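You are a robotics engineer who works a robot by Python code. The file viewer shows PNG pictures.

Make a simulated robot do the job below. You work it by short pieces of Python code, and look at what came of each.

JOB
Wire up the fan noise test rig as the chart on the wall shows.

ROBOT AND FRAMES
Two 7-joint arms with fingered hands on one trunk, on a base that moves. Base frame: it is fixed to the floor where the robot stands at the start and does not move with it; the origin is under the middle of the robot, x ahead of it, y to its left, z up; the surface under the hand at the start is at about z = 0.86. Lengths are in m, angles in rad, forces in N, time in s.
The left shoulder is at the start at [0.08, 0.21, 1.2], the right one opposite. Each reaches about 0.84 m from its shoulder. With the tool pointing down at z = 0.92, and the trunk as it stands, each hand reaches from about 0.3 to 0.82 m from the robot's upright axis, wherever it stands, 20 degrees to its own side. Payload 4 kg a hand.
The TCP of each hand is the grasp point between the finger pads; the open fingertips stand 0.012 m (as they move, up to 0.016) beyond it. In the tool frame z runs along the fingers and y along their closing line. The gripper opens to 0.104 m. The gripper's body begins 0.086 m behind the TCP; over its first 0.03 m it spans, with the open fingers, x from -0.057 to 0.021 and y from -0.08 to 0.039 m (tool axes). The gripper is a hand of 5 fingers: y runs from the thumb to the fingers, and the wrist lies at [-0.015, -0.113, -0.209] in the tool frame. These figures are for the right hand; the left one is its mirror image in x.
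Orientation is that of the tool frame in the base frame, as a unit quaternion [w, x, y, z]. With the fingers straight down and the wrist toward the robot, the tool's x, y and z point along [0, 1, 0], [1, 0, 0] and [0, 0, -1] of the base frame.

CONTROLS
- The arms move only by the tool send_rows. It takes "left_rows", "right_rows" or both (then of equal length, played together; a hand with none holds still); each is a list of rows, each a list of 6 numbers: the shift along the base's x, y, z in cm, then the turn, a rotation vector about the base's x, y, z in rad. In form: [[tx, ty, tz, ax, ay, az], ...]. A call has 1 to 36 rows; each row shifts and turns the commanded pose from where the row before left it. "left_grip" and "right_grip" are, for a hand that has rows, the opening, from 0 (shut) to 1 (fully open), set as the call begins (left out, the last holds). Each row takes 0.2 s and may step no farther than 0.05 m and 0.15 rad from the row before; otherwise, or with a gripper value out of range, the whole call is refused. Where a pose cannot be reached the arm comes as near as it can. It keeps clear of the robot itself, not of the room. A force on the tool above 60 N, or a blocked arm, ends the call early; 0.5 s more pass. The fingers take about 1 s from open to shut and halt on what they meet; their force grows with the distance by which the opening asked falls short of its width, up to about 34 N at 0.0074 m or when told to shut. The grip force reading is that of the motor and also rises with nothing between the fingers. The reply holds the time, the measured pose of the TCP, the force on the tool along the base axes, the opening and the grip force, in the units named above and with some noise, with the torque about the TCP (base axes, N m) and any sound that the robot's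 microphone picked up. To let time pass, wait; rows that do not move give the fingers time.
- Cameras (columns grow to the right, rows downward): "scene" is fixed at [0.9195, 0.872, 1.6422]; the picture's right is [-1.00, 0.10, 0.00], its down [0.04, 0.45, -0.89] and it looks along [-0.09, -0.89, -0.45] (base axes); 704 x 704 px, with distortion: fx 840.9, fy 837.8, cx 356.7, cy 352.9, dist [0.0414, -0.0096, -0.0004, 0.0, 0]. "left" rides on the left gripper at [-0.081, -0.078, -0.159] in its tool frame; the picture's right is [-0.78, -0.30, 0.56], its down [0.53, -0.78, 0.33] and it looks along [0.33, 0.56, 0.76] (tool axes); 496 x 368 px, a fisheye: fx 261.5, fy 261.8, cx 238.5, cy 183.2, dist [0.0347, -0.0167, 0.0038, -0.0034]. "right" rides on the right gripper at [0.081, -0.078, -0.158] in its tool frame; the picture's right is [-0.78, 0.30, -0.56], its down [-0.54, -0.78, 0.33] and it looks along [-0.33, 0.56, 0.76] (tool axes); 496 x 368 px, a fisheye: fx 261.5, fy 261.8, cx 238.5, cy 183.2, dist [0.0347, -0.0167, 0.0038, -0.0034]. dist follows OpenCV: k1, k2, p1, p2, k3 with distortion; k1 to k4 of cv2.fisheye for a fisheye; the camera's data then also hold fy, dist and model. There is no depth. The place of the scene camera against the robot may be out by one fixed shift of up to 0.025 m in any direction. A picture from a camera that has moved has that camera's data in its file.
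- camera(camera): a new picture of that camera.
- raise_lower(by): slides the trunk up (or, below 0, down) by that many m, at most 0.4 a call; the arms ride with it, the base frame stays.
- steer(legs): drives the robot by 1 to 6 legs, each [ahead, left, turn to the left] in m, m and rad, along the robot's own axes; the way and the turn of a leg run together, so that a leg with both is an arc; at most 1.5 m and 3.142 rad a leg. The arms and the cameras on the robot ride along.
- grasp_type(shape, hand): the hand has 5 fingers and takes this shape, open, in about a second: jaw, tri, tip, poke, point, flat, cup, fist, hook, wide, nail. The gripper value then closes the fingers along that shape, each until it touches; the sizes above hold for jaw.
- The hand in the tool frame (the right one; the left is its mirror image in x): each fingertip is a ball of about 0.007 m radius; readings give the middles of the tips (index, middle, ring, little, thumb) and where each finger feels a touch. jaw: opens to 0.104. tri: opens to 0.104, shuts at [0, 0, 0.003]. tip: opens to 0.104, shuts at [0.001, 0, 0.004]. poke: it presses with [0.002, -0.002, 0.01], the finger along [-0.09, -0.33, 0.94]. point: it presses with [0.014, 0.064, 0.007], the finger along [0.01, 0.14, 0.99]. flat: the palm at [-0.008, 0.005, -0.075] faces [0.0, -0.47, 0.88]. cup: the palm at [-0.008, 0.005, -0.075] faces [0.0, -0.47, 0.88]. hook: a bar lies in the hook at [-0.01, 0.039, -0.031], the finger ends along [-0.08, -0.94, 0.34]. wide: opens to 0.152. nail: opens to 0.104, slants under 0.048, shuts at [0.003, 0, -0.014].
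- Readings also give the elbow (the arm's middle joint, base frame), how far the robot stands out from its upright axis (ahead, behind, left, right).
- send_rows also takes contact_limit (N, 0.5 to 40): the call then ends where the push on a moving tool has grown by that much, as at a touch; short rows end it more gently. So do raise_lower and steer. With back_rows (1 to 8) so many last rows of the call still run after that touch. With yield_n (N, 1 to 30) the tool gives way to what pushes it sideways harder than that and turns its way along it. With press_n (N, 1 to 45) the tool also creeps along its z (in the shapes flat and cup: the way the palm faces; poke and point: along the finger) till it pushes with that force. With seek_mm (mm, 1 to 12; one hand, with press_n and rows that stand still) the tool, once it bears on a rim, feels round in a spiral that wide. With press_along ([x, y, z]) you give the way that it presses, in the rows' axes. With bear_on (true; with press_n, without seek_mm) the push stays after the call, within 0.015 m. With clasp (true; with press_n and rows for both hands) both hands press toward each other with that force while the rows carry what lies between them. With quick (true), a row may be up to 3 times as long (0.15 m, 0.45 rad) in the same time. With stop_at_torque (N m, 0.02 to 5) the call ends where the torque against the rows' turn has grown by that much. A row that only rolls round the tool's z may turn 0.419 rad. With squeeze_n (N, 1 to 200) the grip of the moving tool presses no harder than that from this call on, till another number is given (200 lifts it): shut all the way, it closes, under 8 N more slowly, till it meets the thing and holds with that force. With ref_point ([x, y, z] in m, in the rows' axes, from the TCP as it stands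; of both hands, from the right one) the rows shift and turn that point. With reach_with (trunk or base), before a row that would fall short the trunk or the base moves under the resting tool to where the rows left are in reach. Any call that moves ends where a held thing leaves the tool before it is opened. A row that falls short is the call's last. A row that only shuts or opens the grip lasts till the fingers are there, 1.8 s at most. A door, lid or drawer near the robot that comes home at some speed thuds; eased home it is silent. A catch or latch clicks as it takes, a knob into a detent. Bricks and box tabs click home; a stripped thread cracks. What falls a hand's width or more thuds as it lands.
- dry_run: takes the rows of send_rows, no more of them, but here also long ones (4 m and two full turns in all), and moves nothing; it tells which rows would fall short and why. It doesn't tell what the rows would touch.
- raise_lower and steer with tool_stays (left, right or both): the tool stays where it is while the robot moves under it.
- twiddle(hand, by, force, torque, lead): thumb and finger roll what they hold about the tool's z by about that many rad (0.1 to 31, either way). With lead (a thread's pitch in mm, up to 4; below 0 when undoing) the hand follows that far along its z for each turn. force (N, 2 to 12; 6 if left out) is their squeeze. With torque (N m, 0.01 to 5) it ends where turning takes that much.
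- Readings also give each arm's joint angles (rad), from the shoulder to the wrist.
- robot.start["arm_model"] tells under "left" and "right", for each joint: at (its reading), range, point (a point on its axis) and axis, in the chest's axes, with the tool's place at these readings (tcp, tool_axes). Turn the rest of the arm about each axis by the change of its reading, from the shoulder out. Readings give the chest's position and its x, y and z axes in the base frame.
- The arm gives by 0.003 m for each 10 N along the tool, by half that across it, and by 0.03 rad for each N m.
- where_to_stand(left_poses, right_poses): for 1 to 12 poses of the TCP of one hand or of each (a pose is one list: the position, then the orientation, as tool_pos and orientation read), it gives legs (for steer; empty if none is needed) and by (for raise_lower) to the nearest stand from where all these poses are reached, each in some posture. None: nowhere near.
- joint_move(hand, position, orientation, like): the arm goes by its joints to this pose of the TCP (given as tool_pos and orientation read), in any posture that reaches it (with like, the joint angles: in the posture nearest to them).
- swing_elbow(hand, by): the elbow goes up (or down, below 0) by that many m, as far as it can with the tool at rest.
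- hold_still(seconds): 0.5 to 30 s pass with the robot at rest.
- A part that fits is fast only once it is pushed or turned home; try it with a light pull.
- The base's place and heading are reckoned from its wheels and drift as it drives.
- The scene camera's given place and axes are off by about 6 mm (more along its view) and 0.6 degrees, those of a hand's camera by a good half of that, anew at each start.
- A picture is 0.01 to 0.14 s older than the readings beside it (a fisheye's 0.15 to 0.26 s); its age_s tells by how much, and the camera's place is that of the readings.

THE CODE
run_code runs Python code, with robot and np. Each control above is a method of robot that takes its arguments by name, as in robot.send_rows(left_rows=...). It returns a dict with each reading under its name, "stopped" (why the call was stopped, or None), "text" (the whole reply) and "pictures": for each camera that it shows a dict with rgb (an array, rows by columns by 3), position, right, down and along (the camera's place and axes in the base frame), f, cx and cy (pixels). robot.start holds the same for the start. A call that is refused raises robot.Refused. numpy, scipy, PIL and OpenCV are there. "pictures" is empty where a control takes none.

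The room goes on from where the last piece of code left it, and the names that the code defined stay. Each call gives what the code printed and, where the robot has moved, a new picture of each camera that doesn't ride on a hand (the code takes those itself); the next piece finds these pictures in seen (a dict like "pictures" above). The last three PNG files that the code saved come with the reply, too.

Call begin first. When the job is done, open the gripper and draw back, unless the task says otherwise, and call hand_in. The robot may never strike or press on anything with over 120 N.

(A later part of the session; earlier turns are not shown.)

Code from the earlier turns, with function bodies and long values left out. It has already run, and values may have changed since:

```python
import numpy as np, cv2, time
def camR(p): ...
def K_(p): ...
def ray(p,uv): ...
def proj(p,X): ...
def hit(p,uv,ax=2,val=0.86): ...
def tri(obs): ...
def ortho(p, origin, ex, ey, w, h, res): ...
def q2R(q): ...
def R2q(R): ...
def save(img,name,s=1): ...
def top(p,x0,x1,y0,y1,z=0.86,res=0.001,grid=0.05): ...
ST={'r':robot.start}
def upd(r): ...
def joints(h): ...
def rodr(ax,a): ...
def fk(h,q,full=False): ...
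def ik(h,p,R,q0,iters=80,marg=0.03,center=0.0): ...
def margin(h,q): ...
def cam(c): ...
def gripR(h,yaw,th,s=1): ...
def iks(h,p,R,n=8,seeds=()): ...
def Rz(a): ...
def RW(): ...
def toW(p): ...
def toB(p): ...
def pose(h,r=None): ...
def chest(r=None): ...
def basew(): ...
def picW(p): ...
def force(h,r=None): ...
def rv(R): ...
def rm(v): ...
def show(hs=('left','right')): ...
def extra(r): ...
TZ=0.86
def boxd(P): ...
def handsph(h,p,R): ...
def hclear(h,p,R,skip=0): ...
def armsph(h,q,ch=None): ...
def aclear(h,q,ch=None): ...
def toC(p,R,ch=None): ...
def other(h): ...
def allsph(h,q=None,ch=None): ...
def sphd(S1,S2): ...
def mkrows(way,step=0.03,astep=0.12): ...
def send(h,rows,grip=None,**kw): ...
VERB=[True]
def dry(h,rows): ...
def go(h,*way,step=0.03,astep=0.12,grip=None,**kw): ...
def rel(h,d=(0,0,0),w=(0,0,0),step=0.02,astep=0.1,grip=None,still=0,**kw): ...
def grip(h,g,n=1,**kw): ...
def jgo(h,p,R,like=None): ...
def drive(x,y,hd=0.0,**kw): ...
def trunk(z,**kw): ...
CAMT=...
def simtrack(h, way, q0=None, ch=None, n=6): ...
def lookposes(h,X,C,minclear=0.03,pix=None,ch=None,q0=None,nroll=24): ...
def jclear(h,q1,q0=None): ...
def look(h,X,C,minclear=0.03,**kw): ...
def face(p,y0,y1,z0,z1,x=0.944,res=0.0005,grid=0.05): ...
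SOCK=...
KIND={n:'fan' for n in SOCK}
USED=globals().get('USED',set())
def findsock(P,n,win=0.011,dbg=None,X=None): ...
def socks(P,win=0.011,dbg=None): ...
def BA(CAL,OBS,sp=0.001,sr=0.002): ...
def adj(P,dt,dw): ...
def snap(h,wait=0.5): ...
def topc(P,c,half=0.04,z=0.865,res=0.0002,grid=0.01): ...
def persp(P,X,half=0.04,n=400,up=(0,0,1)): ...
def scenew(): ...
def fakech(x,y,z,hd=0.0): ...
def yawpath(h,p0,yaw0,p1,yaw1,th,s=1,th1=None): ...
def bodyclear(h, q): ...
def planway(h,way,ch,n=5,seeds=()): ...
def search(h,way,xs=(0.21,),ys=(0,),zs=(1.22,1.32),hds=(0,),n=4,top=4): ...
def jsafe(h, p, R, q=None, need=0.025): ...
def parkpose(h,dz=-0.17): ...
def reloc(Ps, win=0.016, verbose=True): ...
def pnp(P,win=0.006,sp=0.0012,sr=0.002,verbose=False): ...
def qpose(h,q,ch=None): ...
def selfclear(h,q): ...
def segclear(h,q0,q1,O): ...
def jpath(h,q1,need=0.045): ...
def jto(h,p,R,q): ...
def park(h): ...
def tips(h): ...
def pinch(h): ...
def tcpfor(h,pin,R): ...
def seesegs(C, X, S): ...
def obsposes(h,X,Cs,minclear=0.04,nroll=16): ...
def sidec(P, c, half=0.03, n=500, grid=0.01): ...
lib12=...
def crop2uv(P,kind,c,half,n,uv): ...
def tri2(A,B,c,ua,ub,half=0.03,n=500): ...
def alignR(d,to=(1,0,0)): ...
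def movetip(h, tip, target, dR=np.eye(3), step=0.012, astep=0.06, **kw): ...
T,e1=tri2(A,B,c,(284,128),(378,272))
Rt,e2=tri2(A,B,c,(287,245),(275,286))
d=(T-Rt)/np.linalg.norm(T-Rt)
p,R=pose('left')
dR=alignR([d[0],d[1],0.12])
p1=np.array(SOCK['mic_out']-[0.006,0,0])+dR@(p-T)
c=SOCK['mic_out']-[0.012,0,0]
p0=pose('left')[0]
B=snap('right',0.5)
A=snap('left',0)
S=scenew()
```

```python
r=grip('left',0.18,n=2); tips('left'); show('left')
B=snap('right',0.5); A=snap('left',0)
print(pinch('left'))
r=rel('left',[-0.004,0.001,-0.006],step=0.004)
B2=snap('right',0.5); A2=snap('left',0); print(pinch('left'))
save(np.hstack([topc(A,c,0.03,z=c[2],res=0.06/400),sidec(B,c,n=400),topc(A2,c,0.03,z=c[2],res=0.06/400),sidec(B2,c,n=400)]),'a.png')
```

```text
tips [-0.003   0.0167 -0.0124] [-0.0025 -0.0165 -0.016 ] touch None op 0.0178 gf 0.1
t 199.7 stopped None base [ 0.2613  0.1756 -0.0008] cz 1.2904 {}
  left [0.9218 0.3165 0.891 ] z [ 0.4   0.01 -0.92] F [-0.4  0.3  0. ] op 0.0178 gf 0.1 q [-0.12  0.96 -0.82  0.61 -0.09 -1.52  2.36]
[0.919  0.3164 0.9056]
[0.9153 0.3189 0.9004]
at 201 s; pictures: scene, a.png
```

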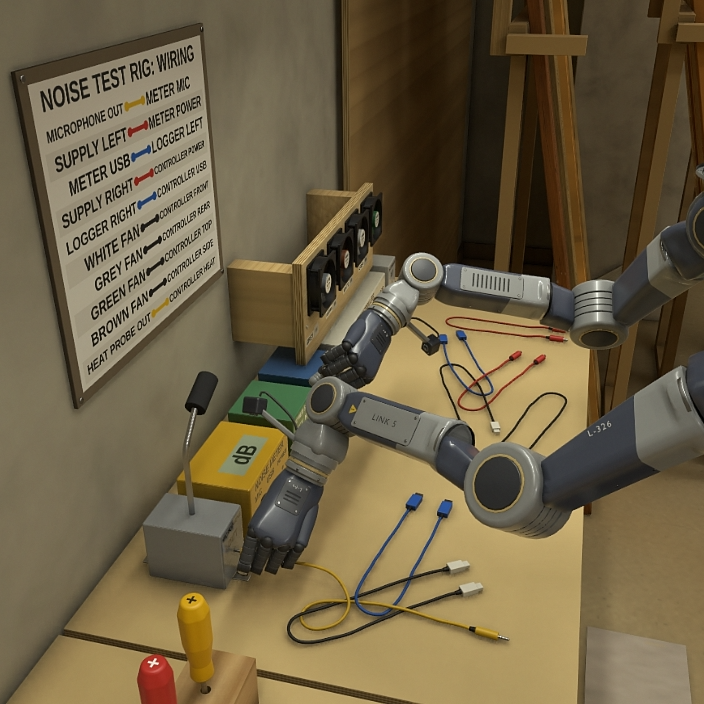

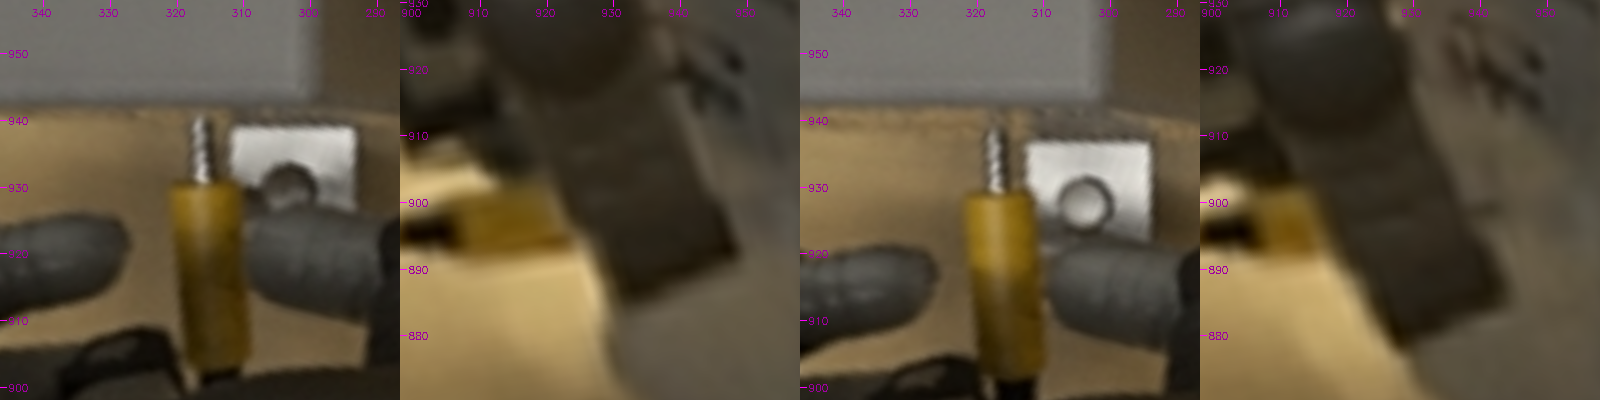

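```python
rel('left',[0,0,-0.003],step=0.004)
r=grip('left',0.0,n=2,squeeze_n=20); tips('left'); show('left')
rel('left',[0,0,0.002],step=0.002,still=2); show('left')
p0=pose('left')[0]
r=rel('left',[0.014,0,0],step=0.0015,contact_limit=10); show('left'); tips('left'); print('moved',pose('left')[0]-p0)
B=snap('right',0.5); A=snap('left',0); S=scenew(); show('left')
save(np.hstack([topc(A,c,0.03,z=c[2],res=0.06/500),sidec(B,c),persp(S,c,0.04,500)]),'a.png')
```

```text
[left_touch: [[-0.0035, 0.0026, -0.0151], -, -, -, [-0.0029, -0.0072, -0.0165]]]
   tips [-0.0035  0.0069 -0.0139] [-0.0026 -0.0101 -0.0158] touch [[-0.0035, 0.0026, -0.0151], None, None, None, [-0.0029, -0.0072, -0.0165]] op 0.0037 gf 19.4
t 203.6 stopped None base [ 0.2613  0.1756 -0.0008] cz 1.2904 {}
  left [0.9185 0.3198 0.8817] z [ 0.4   0.01 -0.92] F [-0.1  0.1  0.1] op 0.0037 gf 19.4 q [-0.12  0.95 -0.82  0.61 -0.1  -1.51  2.37]
   [left_touch: [[-0.0046, 0.0034, -0.0151], -, -, -, [-0.0036, -0.007, -0.0165]]]
t 204.5 stopped None base [ 0.2613  0.1756 -0.0008] cz 1.2904 {}
  left [0.9195 0.3198 0.8837] z [ 0.39  0.01 -0.92] F [-1.   0.5 -0.5] op 0.0037 gf 20.2 q [-0.12  0.95 -0.82  0.61 -0.1  -1.52  2.37]
   [left_touch: [[-0.0043, 0.0026, -0.0149], -, -, -, [-0.0027, -0.006, -0.016]] | stopped in row 10 (left hand): the force on the tool changed by as much as was asked; the commanded pose now lies on the row's line, as far along as the tool got]
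   STOP stopped in row 10 (left hand): the force on the tool changed by as much as was asked; the commanded pose now lies on the row's line, as far along as the tool got
t 207.1 stopped stopped in row 10 (left hand): the force on the tool changed by as much as was asked; the commanded pose now lies on the row's line, as far along as the tool got base [ 0.2615  0.1755 -0.0008] cz 1.2895 {}
  left [0.9268 0.3182 0.8822] z [ 0.39  0.01 -0.92] F [-3.8  0.5 -0.7] op 0.0034 gf 20.1 q [-0.14  0.98 -0.81  0.54 -0.09 -1.48  2.37]
   tips [-0.0035  0.0069 -0.0139] [-0.0029 -0.0106 -0.0164] touch [[-0.0043, 0.0026, -0.0149], None, None, None, [-0.0027, -0.006, -0.016]] op 0.0034 gf 20.1
moved [ 0.0073 -0.0016 -0.0015]
t 207.6 stopped None base [ 0.2615  0.1755 -0.0008] cz 1.2895 {}
  left [0.9262 0.3173 0.8837] z [ 0.39  0.01 -0.92] F [-4.7  0.8 -0.6] op 0.0036 gf 20.3 q [-0.14  0.98 -0.81  0.54 -0.09 -1.49  2.37]
at 208 s; pictures: scene, a.png
```

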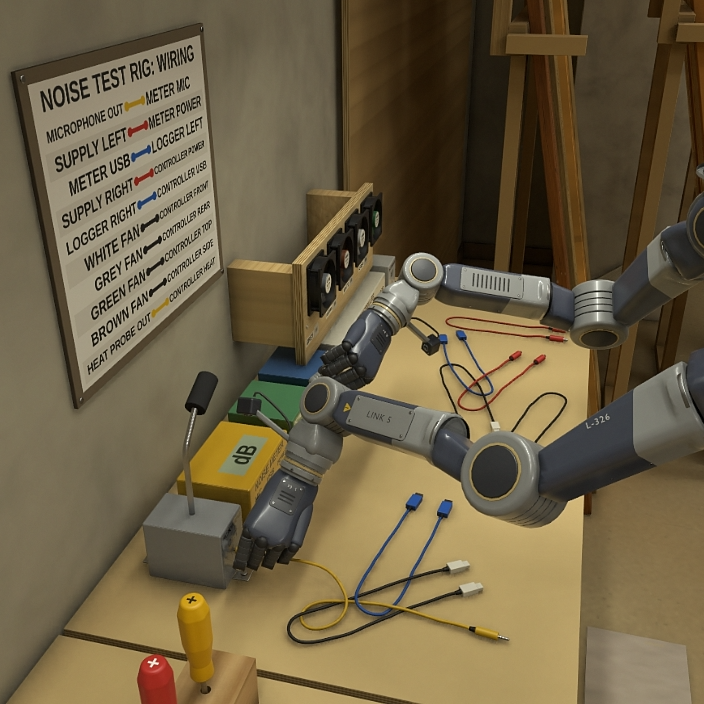

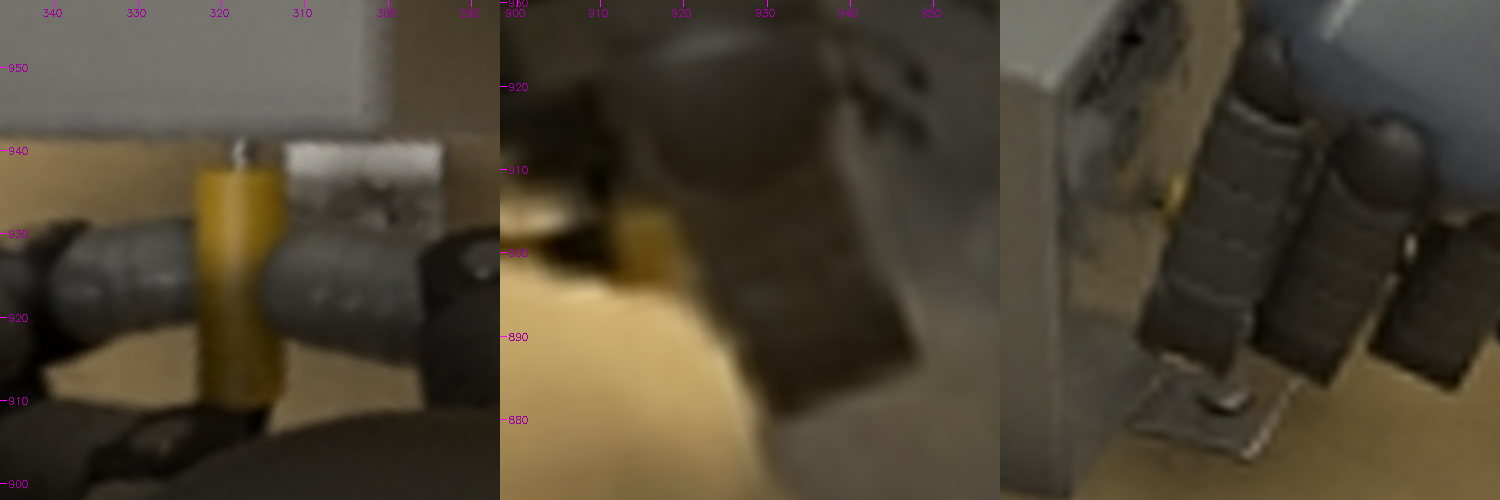

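```python
p0=pose('left')[0]
r=rel('left',[0.008,0,0],step=0.001,contact_limit=14); show('left'); tips('left'); print('moved',pose('left')[0]-p0)
B=snap('right',0.5); A=snap('left',0); S=scenew(); show('left')
save(np.hstack([topc(A,c,0.03,z=c[2],res=0.06/500),sidec(B,c),persp(S,c,0.04,500)]),'a.png')
```

```text
[left_touch: [[-0.0043, 0.0034, -0.0148], -, -, -, [-0.0017, -0.0061, -0.0157]] | heard: snap]
t 209.4 stopped None base [ 0.2613  0.1756 -0.0008] cz 1.2892 {'heard': 'snap'}
  left [0.9308 0.3191 0.8835] z [ 0.39  0.01 -0.92] F [-9.6  0.3  0.3] op 0.0036 gf 20.1 q [-0.16  1.   -0.8   0.48 -0.08 -1.46  2.37]
   tips [-0.0035  0.0069 -0.0139] [-0.0018 -0.0114 -0.0156] touch [[-0.0043, 0.0034, -0.0148], None, None, None, [-0.0017, -0.0061, -0.0157]] op 0.0036 gf 20.1
moved [ 0.0046  0.0018 -0.0002]
t 210.0 stopped None base [ 0.2613  0.1756 -0.0008] cz 1.2892 {}
  left [0.9309 0.3191 0.8835] z [ 0.39  0.01 -0.92] F [-10.    1.   -0.2] op 0.0034 gf 20.6 q [-0.16  1.   -0.8   0.48 -0.08 -1.46  2.37]
at 210 s; pictures: scene, a.png
```

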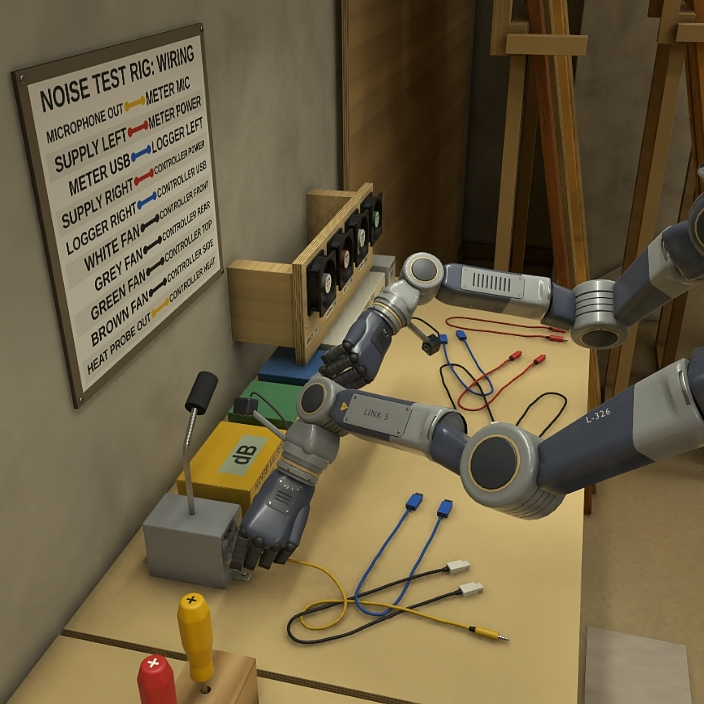

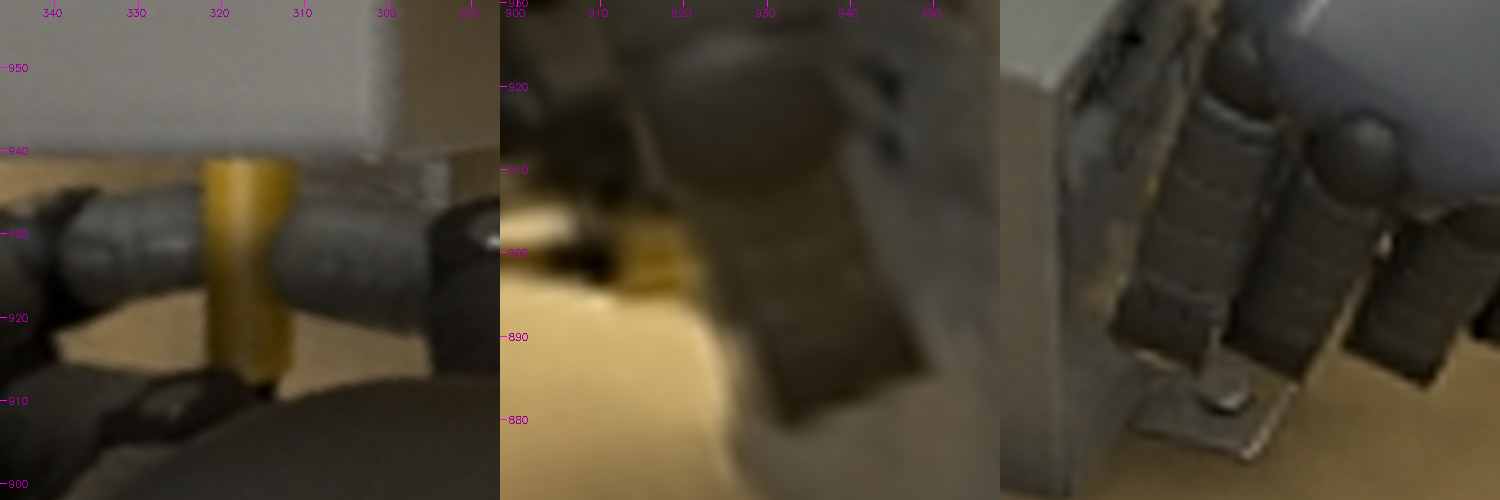

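```python
rel('left',[-0.003,0,0],step=0.001,still=3); show('left')
rel('left',[-0.001,0,0],step=0.001,still=3); show('left')
grip('left',0.2,n=2)
rel('left',[-0.012,0,0.03],step=0.01); rel('left',[-0.08,0,0.04],step=0.03)
USED.add('mic_out')
A=snap('left'); B=snap('right',0); S=scenew()
save(np.hstack([persp(A,c,0.04,500),sidec(B,c),persp(S,c,0.04,500)]),'a.png')
```

```text
[left_touch: [[-0.0046, 0.0031, -0.0145], -, -, -, [-0.0028, -0.0074, -0.0162]]]
t 211.2 stopped None base [ 0.2613  0.1756 -0.0008] cz 1.2905 {}
  left [0.9309 0.3191 0.8833] z [ 0.39  0.01 -0.92] F [-7.1  1.3 -0.4] op 0.0039 gf 20.1 q [-0.16  1.   -0.8   0.5  -0.09 -1.47  2.37]
   [left_touch: [[-0.0042, 0.0033, -0.0147], -, -, -, [-0.0031, -0.0068, -0.0156]]]
t 212.1 stopped None base [ 0.2613  0.1756 -0.0008] cz 1.2905 {}
  left [0.9306 0.3191 0.8832] z [ 0.39  0.01 -0.92] F [-4.5  1.3 -0.9] op 0.0039 gf 19.7 q [-0.16  0.99 -0.8   0.51 -0.09 -1.47  2.37]
   [left_touch: [-, [0.0082, 0.001, -0.0242], -, -, -]]
at 217 s; pictures: scene, a.png
```

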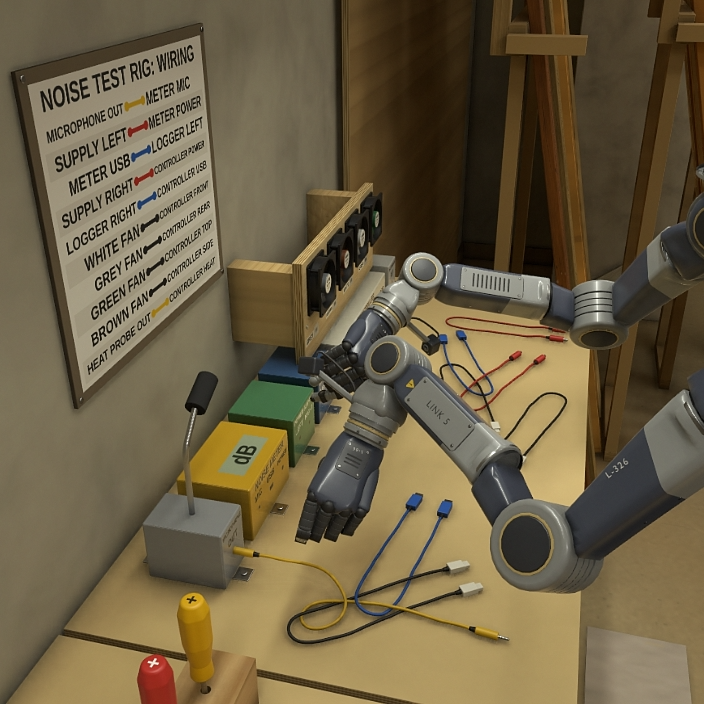

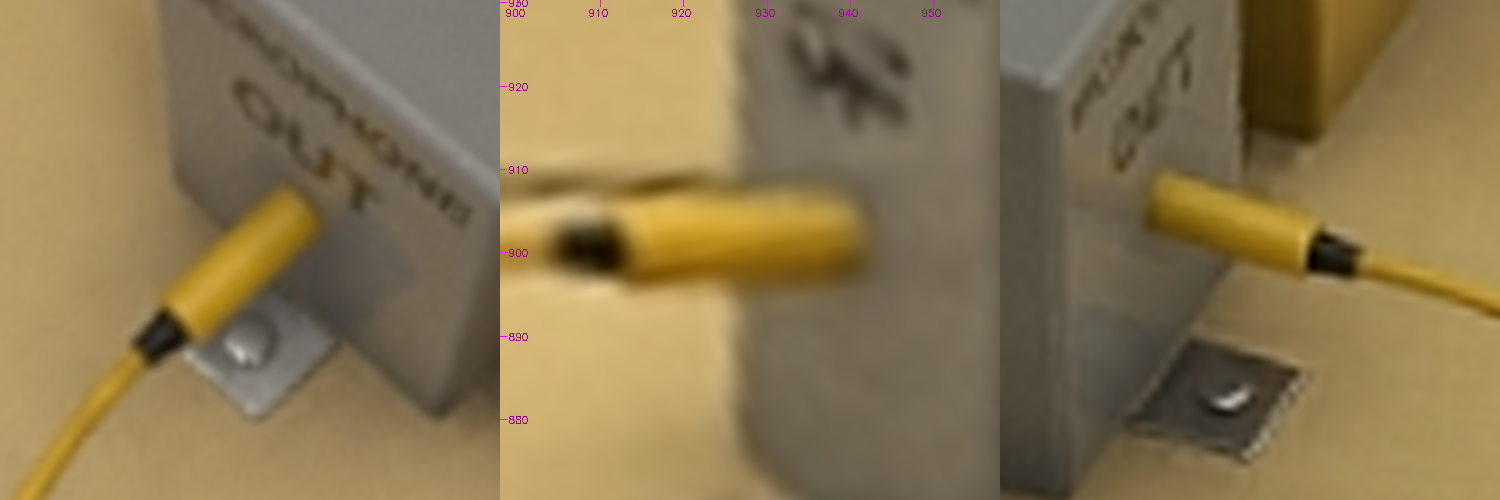

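```python
lib13=r'''
PIN=np.array([-0.003,0,-0.0145])
DIM=dict(jack=dict(L=0.028,W=0.010,H=0.010,T=0.014),bar=dict(L=0.028,W=0.011,H=0.011,T=0.010),usb=dict(L=0.026,W=0.016,H=0.008,T=0.011),fan=dict(L=0.022,W=0.014,H=0.010,T=0.008))
def pinv(h): return PIN*[1 if h=='left' else -1,1,1]+[0,-0.002,0]
def pinch(h):
    p,R=pose(h); return p+R@pinv(h)
def tcpfor(h,pin,R): return np.array(pin)-R@pinv(h)
def tips(h):
    r=ST['r']; t=r.get(h+'_touch'); print('   touch',None if t is None else [None if x is None else tuple(int(round(v*1e4))/10 for v in x) for x in t],'op',r[h+'_opening'],'gf',r[h+'_grip_force'],'F',force(h).round(1),'pinch',pinch(h), ('HEARD '+r['heard']) if 'heard' in r else '')
def cmask(im,kind):
    f=im.astype(np.float32)+1; R,G,B=f[...,0],f[...,1],f[...,2]
    if kind=='jack': return (B/R<0.36)&(G/R>0.6)&(R>70)
    if kind=='bar': return (G/R<0.55)&(R>60)
    if kind=='usb': return (B/R>1.35)&(B>60)
    return (B/R>0.70)&(R>0.72*np.percentile(R,75))
def findplug(P,kind,c,yaw,half=0.04,z=None):
    D=DIM[kind]; z=TZ+D['H']/2 if z is None else z; res=0.0002
    im=topc(P,c,half,z=z,res=res,grid=0); m=cmask(im,kind).astype(np.uint8)
    m=cv2.morphologyEx(m,cv2.MORPH_CLOSE,cv2.getStructuringElement(cv2.MORPH_ELLIPSE,(7,7)))
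    m=cv2.morphologyEx(m,cv2.MORPH_OPEN,cv2.getStructuringElement(cv2.MORPH_ELLIPSE,(33,33)))
    n,lab,st,ce=cv2.connectedComponentsWithStats(m); out=topc(P,c,half,z=z,res=res)
    k=[i for i in range(1,n) if st[i,4]*res**2>0.4*D['L']*D['W']]
    if not k: return None,out
    i=min(k,key=lambda i:np.linalg.norm(ce[i]-half/res)); v,u=np.nonzero(lab==i); XY=np.c_[c[0]+half-v*res,c[1]+half-u*res]
    best=None
    for a in yaw+np.radians(np.arange(-44,44.1,0.5)):
        d=np.array([np.cos(a),np.sin(a)]); e=np.array([-d[1],d[0]]); s=XY@d; t=XY@e; ar=np.ptp(s)*np.ptp(t)
        if best is None or ar<best[0]: best=(ar,a,s.min(),s.max(),t.min(),t.max())
    _,a,s0,s1,t0,t1=best; d=np.array([np.cos(a),np.sin(a)]); e=np.array([-d[1],d[0]])
    rear=d*s0+e*(t0+t1)/2; front=d*s1+e*(t0+t1)/2
    cen=(rear+front)/2 if kind!='fan' else rear+d*(D['L']/2+0.0005)
    pts=[d*s+e*t for s,t in((s0,t0),(s0,t1),(s1,t1),(s1,t0))]; px=lambda q:(int(round((c[1]+half-q[1])/res)),int(round((c[0]+half-q[0])/res)))
    cv2.polylines(out,[np.array([px(q) for q in pts])],True,(0,255,0),1); cv2.arrowedLine(out,px(cen),px(cen+d*0.012),(0,255,0),1)
    print('   plug',kind,cen,'yaw %.1f'%np.degrees(a),'len %.1f wid %.1f'%((s1-s0)*1000,(t1-t0)*1000))
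    return (cen,a),out
def dvec(yaw): return np.array([np.cos(yaw),np.sin(yaw),0])
def hoverpose(h,c,yaw,th,up=0.045):
    R=gripR(h,yaw,th); return tcpfor(h,np.array([c[0],c[1],TZ+up])-0.03*dvec(yaw)+R[:,1]*-0.015,R),R
def opening(kind): return (DIM[kind]['W']+0.011)/0.104
def pick(h,kind,c,yaw,th,back=0.002,sq=8,lift=0.035,press=3):
    R=gripR(h,yaw,th); pin=np.array([c[0],c[1],TZ+0.0088])-back*dvec(yaw); t=tcpfor(h,pin,R)
    go(h,(t+[0,0,0.025],R),step=0.02,grip=opening(kind)); go(h,(t+[0,0,0.007],R),step=0.01)
    r=rel(h,[0,0,-0.012],step=0.002,contact_limit=2.5); z=pinch(h)[2]
    if abs(z-TZ-0.0088)>0.003: print('   odd touch height',z); tips(h); return False
    grip(h,opening(kind),n=2,press_n=press,press_along=[0,0,-1])
    grip(h,0.0,n=2,squeeze_n=5,press_n=press,press_along=[0,0,-1]); tips(h)
    r=rel(h,[0,0,0.012],step=0.006)
    if r['stopped']: tips(h); return False
    r=rel(h,[0,0,lift-0.012],step=0.012,grip=0.0,squeeze_n=sq); tips(h)
    return not r['stopped'] and ST['r'].get(h+'_touch') is not None
def carryway(h,pin0,yaw0,pin1,yaw1,th,th1=None): return [(tcpfor(h,p,R),R) for p,R in yawpath(h,pin0,yaw0,pin1,yaw1,th,1,th1)]
def send(h,rows,grip=None,**kw):
    if 'press_along' in kw: kw['press_along']=[float(x) for x in RW().T@np.array(kw['press_along'],float)]
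    if 'ref_point' in kw: kw['ref_point']=[float(x) for x in RW().T@np.array(kw['ref_point'],float)]
    for i in range(0,len(rows),36):
        a={h+'_rows':rows[i:i+36]}
        if grip is not None and i==0: a[h+'_grip']=float(grip)
        r=upd(robot.send_rows(**a,**kw)); e=extra(r)
        if e: print('   [%s]'%e)
        if r['stopped']: break
    return r
_extra=extra if '_extra' not in globals() else _extra
def extra(r):
    s=' | '.join(l for l in _extra(r).split(' | ') if l and not l.startswith(('left_touch','right_touch')))
    return s.replace('the force on the tool changed by as much as was asked; the commanded pose now lies on the row\'s line, as far along as the tool got','contact')
def show(hs=('left','right')):
    r=ST['r']
    if isinstance(hs,str): hs=(hs,)
    print('t',r['time_s'],'base',basew(),'cz',r['chest position'][2])
    for h in hs:
        p,R=pose(h); print(' ',h,p,'z',R[:,2].round(2),'F',force(h).round(1),'op',r[h+'_opening'],'q',np.round(r[h+'_joint angles'],2))
'''
open('lib13.py','w').write(lib13); exec(lib13)
h='left'; th=np.radians(32); c0=[0.599,0.3445]; yaw=np.radians(174-360)
w=carryway(h,pinch(h),0,[c0[0]+0.03,c0[1],0.95],yaw,np.radians(23),th)[1:]+[hoverpose(h,c0,yaw,th)]
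print(dry(h,mkrows([pose(h)]+w,0.05,0.15))['text'][:200])
print(simtrack(h,[pose(h)]+w), sphd(allsph('left'),allsph('right')))
rel('right',[-0.05,-0.12,0.03],step=0.04)
go(h,*w,step=0.04,astep=0.14); show()
A=snap(h); f,im=findplug(A,'jack',c0,yaw); save(im,'a.png')
```

```text
every row is in reach
left fingertips at the last pose, as now bent (base frame): [[0.704, 0.109, 0.903], [0.738, 0.117, 0.925], [0.755, 0.112, 0.923], [0.769, 0.108, 0.923], [0.719, 0.142, 0.904]]
(np.float64(0.16603455832714897), np.float64(0.03407450673616087), array([ 0.8257,  0.9493, -1.5359,  1.1506,  1.7507, -1.6671, -1.1548])) 0.1034496646364259
t 225.1 base [ 0.2613  0.1756 -0.0008] cz 1.2889
  left [0.6282 0.3546 0.8899] z [-0.53  0.06 -0.85] F [ 0.5 -0.2  0. ] op 0.0207 q [ 0.81  0.9  -1.44  1.13  1.66 -1.73 -1.16]
  right [ 0.8497 -0.0595  1.0393] z [ 0.82  0.25 -0.52] F [ 1.1 -0.1 -0.3] op 0.0262 q [ 0.98  0.78 -0.91  1.37  1.58 -1.3  -2.36]
   plug jack [0.5937 0.3461] yaw -187.5 len 17.6 wid 10.7
at 226 s; pictures: scene, a.png
```

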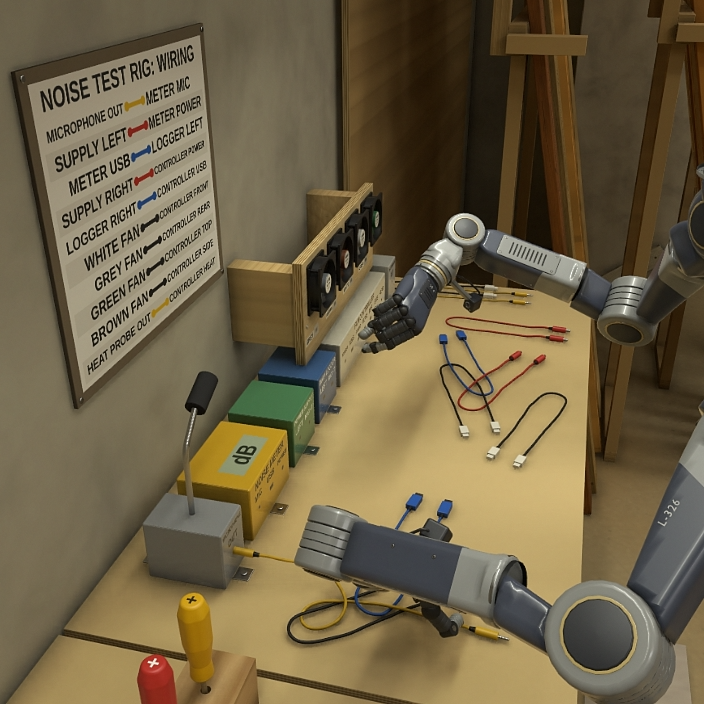

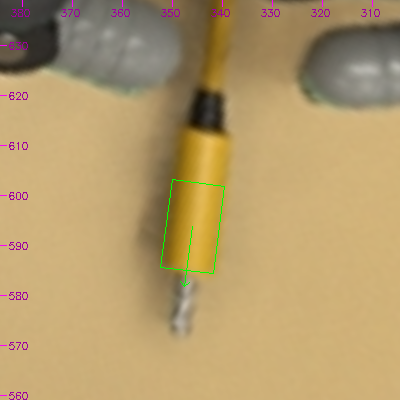

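```python
lib14=r'''
def cmask(im,kind):
    f=im.astype(np.float32)+1; R,G,B=f[...,0],f[...,1],f[...,2]
    if kind=='jack': m=(B/R<0.40)&(G/R>0.6)&(R>70)
    elif kind=='bar': m=(G/R<0.58)&(R>60)
    elif kind=='usb': return (B/R>1.35)&(B>60)
    else: return (B/R>0.70)&(R>0.72*np.percentile(R,75))
    return cv2.morphologyEx(m.astype(np.uint8),cv2.MORPH_CLOSE,cv2.getStructuringElement(cv2.MORPH_ELLIPSE,(17,17)))>0
def sweep(h,way,q=None):
    q=joints(h) if q is None else q; S=[]
    for (p0,R0),(p1,R1) in zip(way[:-1],way[1:]):
        w=rv(R1@R0.T); k=max(1,int(np.ceil(max(np.linalg.norm(p1-p0)/0.06,np.linalg.norm(w)/0.25))))
        for t in np.linspace(0,1,k+1)[1:]:
            q,e=ik(h,*toC(p0+(p1-p0)*t,rm(w*t)@R0),q,iters=16,center=0.1); S.append(allsph(h,q))
    return S
def cat(S): return np.concatenate([s[0] for s in S]),np.concatenate([s[1] for s in S])
def planobs(o,X,Sweep,Send,minclear=0.045,gap=0.035,offs=None,verbose=True):
    sg=-1 if o=='right' else 1; out=[]; q0=joints(o)
    fake=dict(model='fisheye',f=261.5,fy=261.8,cx=238.5,cy=183.2,dist=np.array([0.0347,-0.0167,0.0038,-0.0034]),right=np.eye(3)[0],down=np.eye(3)[1],along=np.eye(3)[2])
    pix=[(60,90),(55,190),(130,55),(140,120),(250,50)]
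    if o=='left': pix=[(477-u,v) for u,v in pix]
    offs=offs or [(0.02,0.2,0.06),(0.0,0.22,0.09),(0.04,0.24,0.09),(-0.02,0.25,0.08),(0.02,0.28,0.11),(-0.04,0.3,0.12),(-0.04,0.36,0.14)]
    for k,of in enumerate(offs):
        C=X+np.array(of)*[1,sg,1]; d=(X-C)/np.linalg.norm(X-C)
        if seesegs(C,X,(Send[0][4:],Send[1][4:]))<0.002: continue
        for px in pix:
            v=CAMT[o][1]@ray(fake,px)[0]; R0=alignR(v,d)
            for a in np.linspace(0,2*np.pi,18,endpoint=False):
                R=rm(d*a)@R0; p=C-R@CAMT[o][0]; H=handsph(o,p,R)
                if (boxd(H[0])-H[1]).min()<minclear or boxd(p+R[:,2]*0.01)[0]<minclear or sphd(H,Sweep)<gap or (H[0][:,2]-H[1]).min()<TZ+0.06: continue
                q,e=ik(o,*toC(p,R),q0,iters=40,center=0.12)
                if e>1e-3 or margin(o,q)<0.12 or aclear(o,q)<0.05 or selfclear(o,q)<0.03 or sphd(allsph(o,q),Sweep)<gap: continue
                out.append((0.5*np.linalg.norm(q-q0)-min(margin(o,q),0.5)+12*np.linalg.norm(of)+0.5*abs(q[2]+0.6),p,R,q,of,px))
        if len(out)>=6: break
    out.sort(key=lambda t:t[0])
    if verbose:
        for a in out[:1]: print('  obs',len(out),round(a[0],2),a[1],a[2][:,2].round(2),a[3].round(2),a[4],a[5])
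    return out
def measure(h,rl=True,ahead=0.012,half=0.03,n=500,name='a.png'):
    o=other(h); B=snap(o); A=snap(h,0); tips(h)
    if rl: reloc([A,B])
    A,na=pnp(A); B,nb=pnp(B); c=pinch(h)+[ahead,0,-0.003]
    M=dict(A=A,B=B,c=c,half=half,n=n,h=h); print('   sockets seen',na,nb,'c',c)
    save(np.hstack([topc(A,c,half,z=c[2],res=2*half/n),sidec(B,c,half,n)]),name); return M
def pt(M,ua,ub):
    X,e=tri2(M['A'],M['B'],M['c'],ua,(ub[0]-M['n'],ub[1]),M['half'],M['n']); print('   pt',X,e); return X
'''
open('lib14.py','w').write(lib14); exec(lib14)
f,im=findplug(A,'jack',c0,yaw); cen,yw=f
st=np.array([0.80,0.2215,0.915])
wc=carryway(h,[cen[0],cen[1],0.91],yw,st,0,th)
Sw=sweep(h,[pose(h)]+wc); o=planobs('right',st+[0.02,0,0],cat(Sw),Sw[-1])
_,p,R,q,_,_=o[0]; jto('right',p,R,q)
print(dry(h,mkrows([pose(h)]+wc+[(tcpfor(h,[0.928,0.2215,0.9],wc[-1][1]),wc[-1][1])],0.05,0.15))['text'][:100])
if pick(h,'jack',cen,yw,th):
    go(h,*wc[1:],step=0.025,astep=0.13); M=measure(h)
```

```text
plug jack [0.5991 0.3454] yaw -187.5 len 29.3 wid 11.2
  obs 9 3.35 [0.932  0.1084 1.033 ] [ 0.64  0.65 -0.41] [ 0.29  0.86 -0.43  0.62  1.98 -1.3  -2.46] (-0.02, 0.25, 0.08) (60, 90)
left hand would fall short: row 26, 27, 28 (row 26: joint 1 at its end (1 is at the shoulder); short
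   [stopped in row 5 (left hand): contact]
   touch [(-1.3, 6.4, -10.1), None, None, None, (0.4, -10.1, -9.7)] op 0.0054 gf 4.9 F [-0.4  0.4  3.2] pinch [0.6011 0.3425 0.8689] 
   touch [(-3.2, 1.3, -12.4), None, None, None, (-0.5, -6.8, -12.2)] op 0.0037 gf 3.8 F [ 0.8 -0.5 -0.3] pinch [0.5996 0.3427 0.9013] 
   touch [(0.5, 1.7, -8.6), None, None, None, (-2.9, -7.5, -11.5)] op 0.0035 gf 3.9 F [ 0.6  0.6 -0.2] pinch [0.8001 0.22   0.9161] 
reloc n=6 [ 0.5 -2.7 -0.   3.4] rms px 0.18
   sockets seen 3 3 c [0.8125 0.2191 0.9131]
at 244 s; pictures: scene, a.png
```

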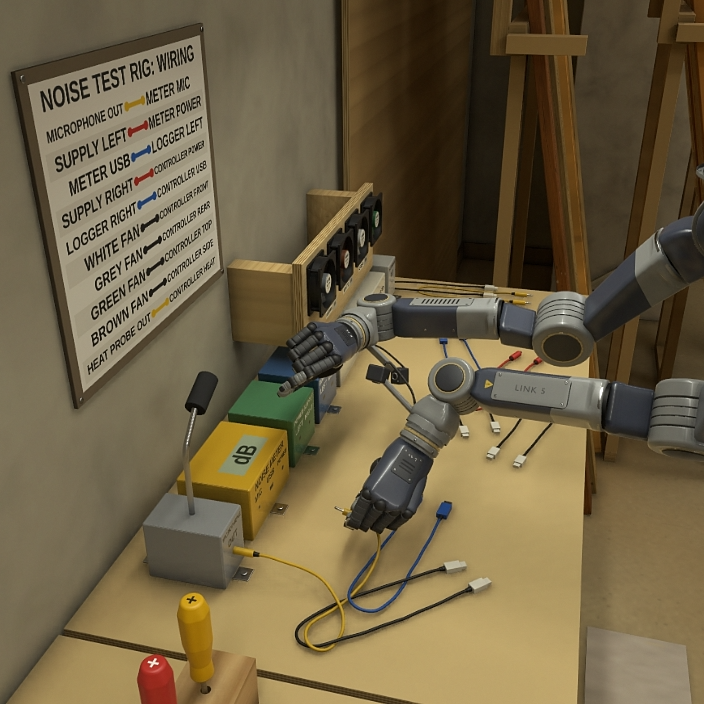

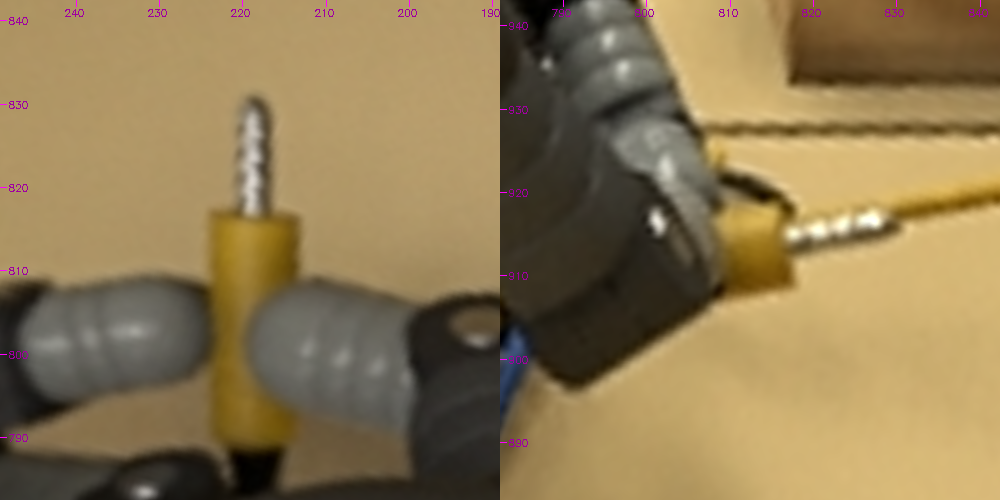

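```python
lib15=r'''
def clearobs(h,p1,R1,gap=0.035):
    o=other(h); sg=-1 if o=='right' else 1
    S=cat(sweep(h,[pose(h),(p1,R1)])); O=allsph(o)
    for s in np.arange(0,0.3,0.02):
        d=np.array([-0.25*s,sg*s,0])
        if sphd((O[0]+d,O[1]),S)>gap: break
    if s>0: rel(o,d,step=0.045)
    print('   observer aside %.2f gap %.3f'%(s,sphd(allsph(o),S)))
def approach(M,n,T,d,stand=0.006,roll=0.0,keep=0.0):
    h=M['h']; d=np.array(d,float); d/=np.linalg.norm(d); dR=rm([roll,0,0])@alignR(d,[np.cos(keep),0,np.sin(keep)]); p,R=pose(h); X=SOCK[n]-[stand,0,0]
    p1=X+dR@(p-T); R1=dR@R; deep=np.array([stand+DIM[KIND[n]]['T'],0,0])
    print('   pitch %.1f yaw %.1f new tilt %.1f clear %.3f'%(np.degrees(np.arcsin(d[2])),np.degrees(np.arctan2(d[1],d[0])),np.degrees(np.arcsin(R1[0,2])),hclear(h,p1+deep,R1,skip=7)))
    rows=mkrows([(p,R),(p1-[0.02,0,0],R1)],0.02,0.08)+mkrows([(p1-[0.02,0,0],R1),(p1,R1)],0.007)
    t=dry(h,mkrows([(p,R),(p1,R1),(p1+deep+[0.005,0,0],R1)],0.04,0.15))['text']
    if not t.startswith('every'): print(t); return False
    clearobs(h,p1+deep,R1)
    send(h,rows); M['tipoff']=R.T@(T-p); M['p1']=p1; M['R1']=R1; print('   arrival error',((pose(h)[0]-p1)*1000).round(1)); return True
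def views(h,n,back=0.012,half=0.03,px=420,name='a.png',scene=True):
    B=snap(other(h)); A=snap(h,0); A,_=pnp(A); B,_=pnp(B); c=SOCK[n]-[back,0,0]
    ims=[topc(A,c,half,z=c[2],res=2*half/px),sidec(B,c,half,px)]
    if scene: ims.append(persp(scenew(),c,0.045,px))
    save(np.hstack(ims),name); return dict(A=A,B=B,c=c,half=half,n=px,h=h)
def push(h,dist,lim,step=0.0015):
    p0=pose(h)[0]; r=rel(h,[dist,0,0],step=step,contact_limit=lim); m=pose(h)[0]-p0; print('   moved',(m*1000).round(1)); tips(h); return m[0],r
'''
open('lib15.py','w').write(lib15); exec(lib15)
show()
T=pt(M,(253,95),(901,223)); Rt=pt(M,(254,215),(789,240))
if approach(M,'m_mic',T,T-Rt):
    V=views(h,'m_mic',name='a.png')
    m,r=push(h,0.016,4)
    V=views(h,'m_mic',name='b.png')
```

```text
t 242.4 base [0.2619 0.1728 0.0026] cz 1.2884
  left [0.8055 0.2211 0.9022] z [ 0.53  0.   -0.85] F [ 0.6  0.6 -0.2] op 0.0035 q [ 1.85 -0.87 -1.82  1.12 -1.66 -1.21  2.18]
  right [0.9331 0.1077 1.0327] z [ 0.64  0.65 -0.41] F [0.2 0.2 0.1] op 0.0262 q [ 0.28  0.85 -0.39  0.63  1.94 -1.31 -2.45]
   pt [0.8302 0.217  0.9169] [array([ 0.1, -0.1]), array([-0. , -0.1])]
   pt [0.8167 0.2179 0.9146] [array([ 0.4, -0.2]), array([-0.1, -0.3])]
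   pitch 9.9 yaw -3.9 new tilt 21.8 clear 0.031
left hand would fall short: row 1, 2, 3, 4 (row 1: joint 1 at its end (1 is at the shoulder); short by 0.03 m and 0.052 rad; the last pose is in reach with the trunk moved by -0.1 m; with reach_with the robot looks for a place from which the rows are in reach)
left fingertips at the last pose, as now bent (base frame): [[0.955, -0.086, 0.904], [0.926, -0.089, 0.939], [0.908, -0.086, 0.939], [0.896, -0.084, 0.94], [0.949, -0.103, 0.905]]
at 246 s; pictures: scene
```

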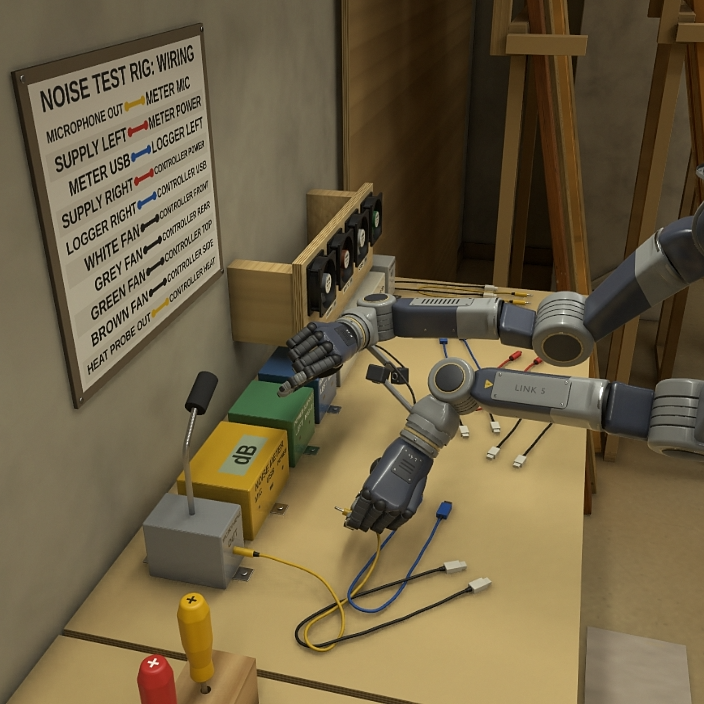

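```python
p,R=pose(h); tipT=R.T@(T-p); dT=R.T@(T-Rt)
rel('right',[-0.05,-0.12,0.10],step=0.045)
trunk(1.19,tool_stays='left'); show(); tips(h)
p,R=pose(h); T=p+R@tipT
if approach(M,'m_mic',T,R@dT):
    V=views(h,'m_mic',name='a.png'); show()
```

```text
STOP the held thing left the tool; the commanded pose is now the measured one
t 249.9 base [0.2619 0.1728 0.0026] cz 1.1915
  left [0.8067 0.2228 0.9038] z [ 0.53  0.   -0.85] F [-1.1  0.1 -0.1] op 0.0002 q [ 1.82 -1.02 -1.88  1.31 -1.7  -1.31  1.96]
  right [ 0.8822 -0.0124  1.0365] z [ 0.64  0.65 -0.41] F [ 0.  -0.1 -0.5] op 0.0262 q [ 0.6   0.85 -0.39  1.    1.9  -1.51 -2.1 ]
   touch None op 0.0002 gf 5.0 F [-1.1  0.1 -0.1] pinch [0.8016 0.2207 0.9177] 
   pitch 9.9 yaw -3.9 new tilt 21.8 clear 0.031
left hand would fall short: row 1, 2, 3, 4 (row 1: joint 1, 2 at its end (1 is at the shoulder); short by 0.021 m and 0.035 rad; another posture of the arm reaches the last pose; with reach_with the robot looks for a place from which the rows are in reach)
left fingertips at the last pose, as now bent (base frame): [[0.953, -0.088, 0.903], [0.928, -0.091, 0.93], [0.909, -0.089, 0.932], [0.895, -0.087, 0.933], [0.948, -0.099, 0.903]]
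at 250 s; pictures: scene
```

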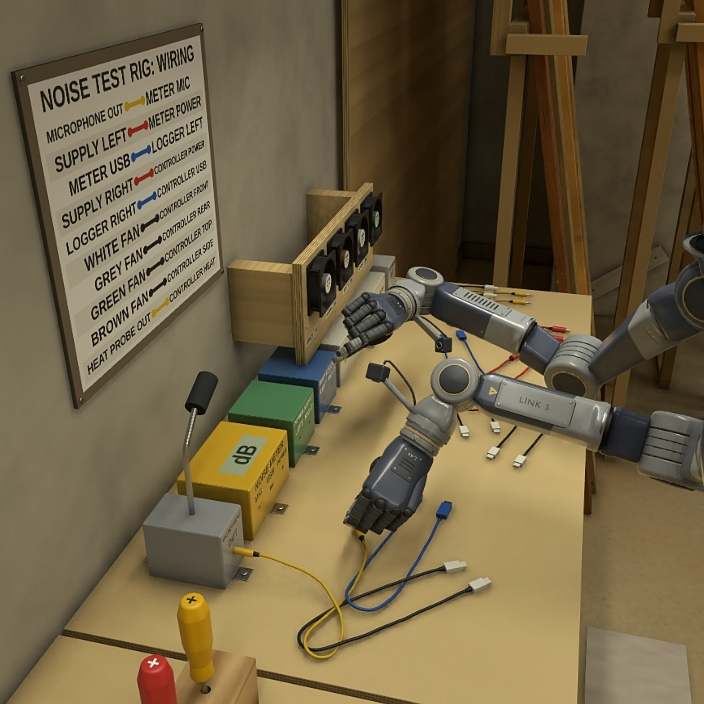

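```python
trunk(1.30); grip('left',0.2)
A=snap('left'); show()
save(np.hstack([cv2.resize(A['rgb'],(744,552),interpolation=cv2.INTER_CUBIC),topc(A,[0.8,0.22],0.11,z=0.865,res=0.22/552,grid=0.02)]),'a.png')
```

```text
t 254.1 base [0.2619 0.1728 0.0026] cz 1.2985
  left [0.8063 0.2231 1.0128] z [ 0.53  0.   -0.85] F [0.3 0.3 0.4] op 0.0206 q [ 1.82 -1.02 -1.88  1.31 -1.7  -1.3   1.95]
  right [ 0.8828 -0.0129  1.1449] z [ 0.64  0.65 -0.41] F [ 0.4  0.4 -0.2] op 0.0262 q [ 0.6   0.85 -0.39  1.    1.89 -1.5  -2.09]
at 254 s; pictures: scene, a.png
```

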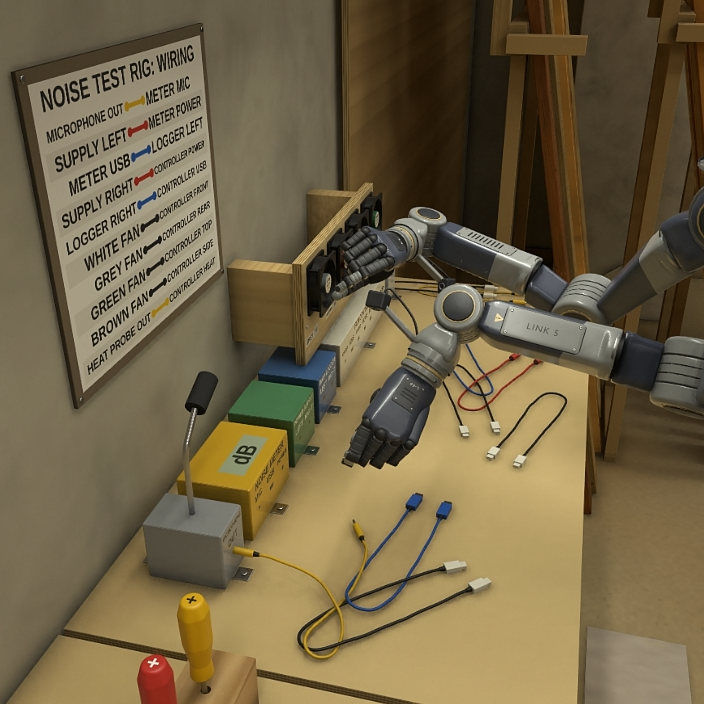

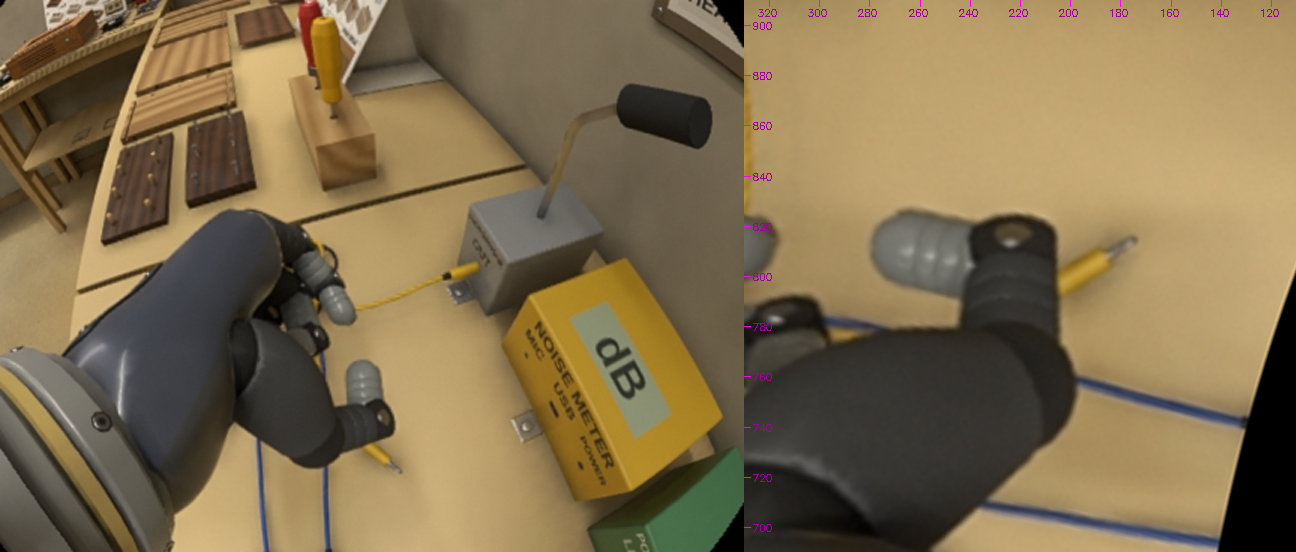

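```python
rel('right',[-0.15,-0.15,0.03],step=0.045); park('right')
rel('left',[-0.1,0.0,0.06],step=0.045); show()
th=np.radians(16); c0=[0.80,0.197]; yaw=np.radians(-57)
def fullway(h,c0,yaw,th,n,stx=0.80,thf=None):
    R=gripR(h,yaw,th); st=np.array([stx,SOCK[n][1],SOCK[n][2]+0.012]); thf=th-np.radians(8) if thf is None else thf
    Rf=gripR(h,0,thf)
    return [(tcpfor(h,[c0[0],c0[1],TZ+0.008],R),R)]+carryway(h,[c0[0],c0[1],0.905],yaw,st,0,th)+[(tcpfor(h,SOCK[n]-[0.01,0,0],Rf),Rf)]
way=fullway('left',c0,yaw,th,'m_mic')
out=search('left',way,xs=(0.28,0.32),ys=(-0.1,0,0.08),zs=(1.2,1.28),n=3,top=5)
```

```text
t 260.4 base [0.2619 0.1728 0.0026] cz 1.2998
  left [0.7054 0.223  1.0725] z [ 0.53  0.   -0.85] F [-0.8  0.1 -0.2] op 0.0206 q [ 1.5  -0.98 -1.92  1.69 -1.71 -1.5   1.81]
  right [ 0.5963 -0.3545  1.0923] z [ 0.32  0.01 -0.95] F [ 0.2 -0.2  0.2] op 0.0262 q [ 1.57  0.44 -0.52  2.11  0.44 -1.61  0.29]
  plan left 0.61 (0.32, -0.1, 1.2, 0.0) [-0.76  1.15  1.89  1.89 -0.42 -1.1  -0.77] [-0.54  1.26  1.47  1.05 -1.81 -1.11  1.27] armclear 0.140
  plan left 0.53 (0.28, -0.1, 1.2, 0.0) [-0.6   1.44  2.03  1.75 -0.57 -0.89 -0.98] [-0.4   1.28  1.42  0.79 -1.86 -1.16  1.4 ] armclear 0.140
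  plan left 0.49 (0.32, 0.0, 1.2, 0.0) [-1.03  1.4   2.07  1.93 -0.51 -0.78 -0.76] [-0.71  1.28  1.48  0.98 -1.9  -1.22  1.48] armclear 0.140
  plan left 0.44 (0.32, 0.0, 1.28, 0.0) [-1.04 -0.01  0.97  1.75 -0.2  -1.08  0.78] [-0.55  0.91  0.89  0.83 -1.31 -1.39  1.63] armclear 0.083
  plan left 0.4 (0.32, -0.1, 1.28, 0.0) [-0.75  1.02  2.03  1.71 -0.22 -0.95 -0.85] [-0.49  1.15  1.55  0.9  -1.85 -1.    1.43] armclear 0.140
at 260 s; pictures: scene
```

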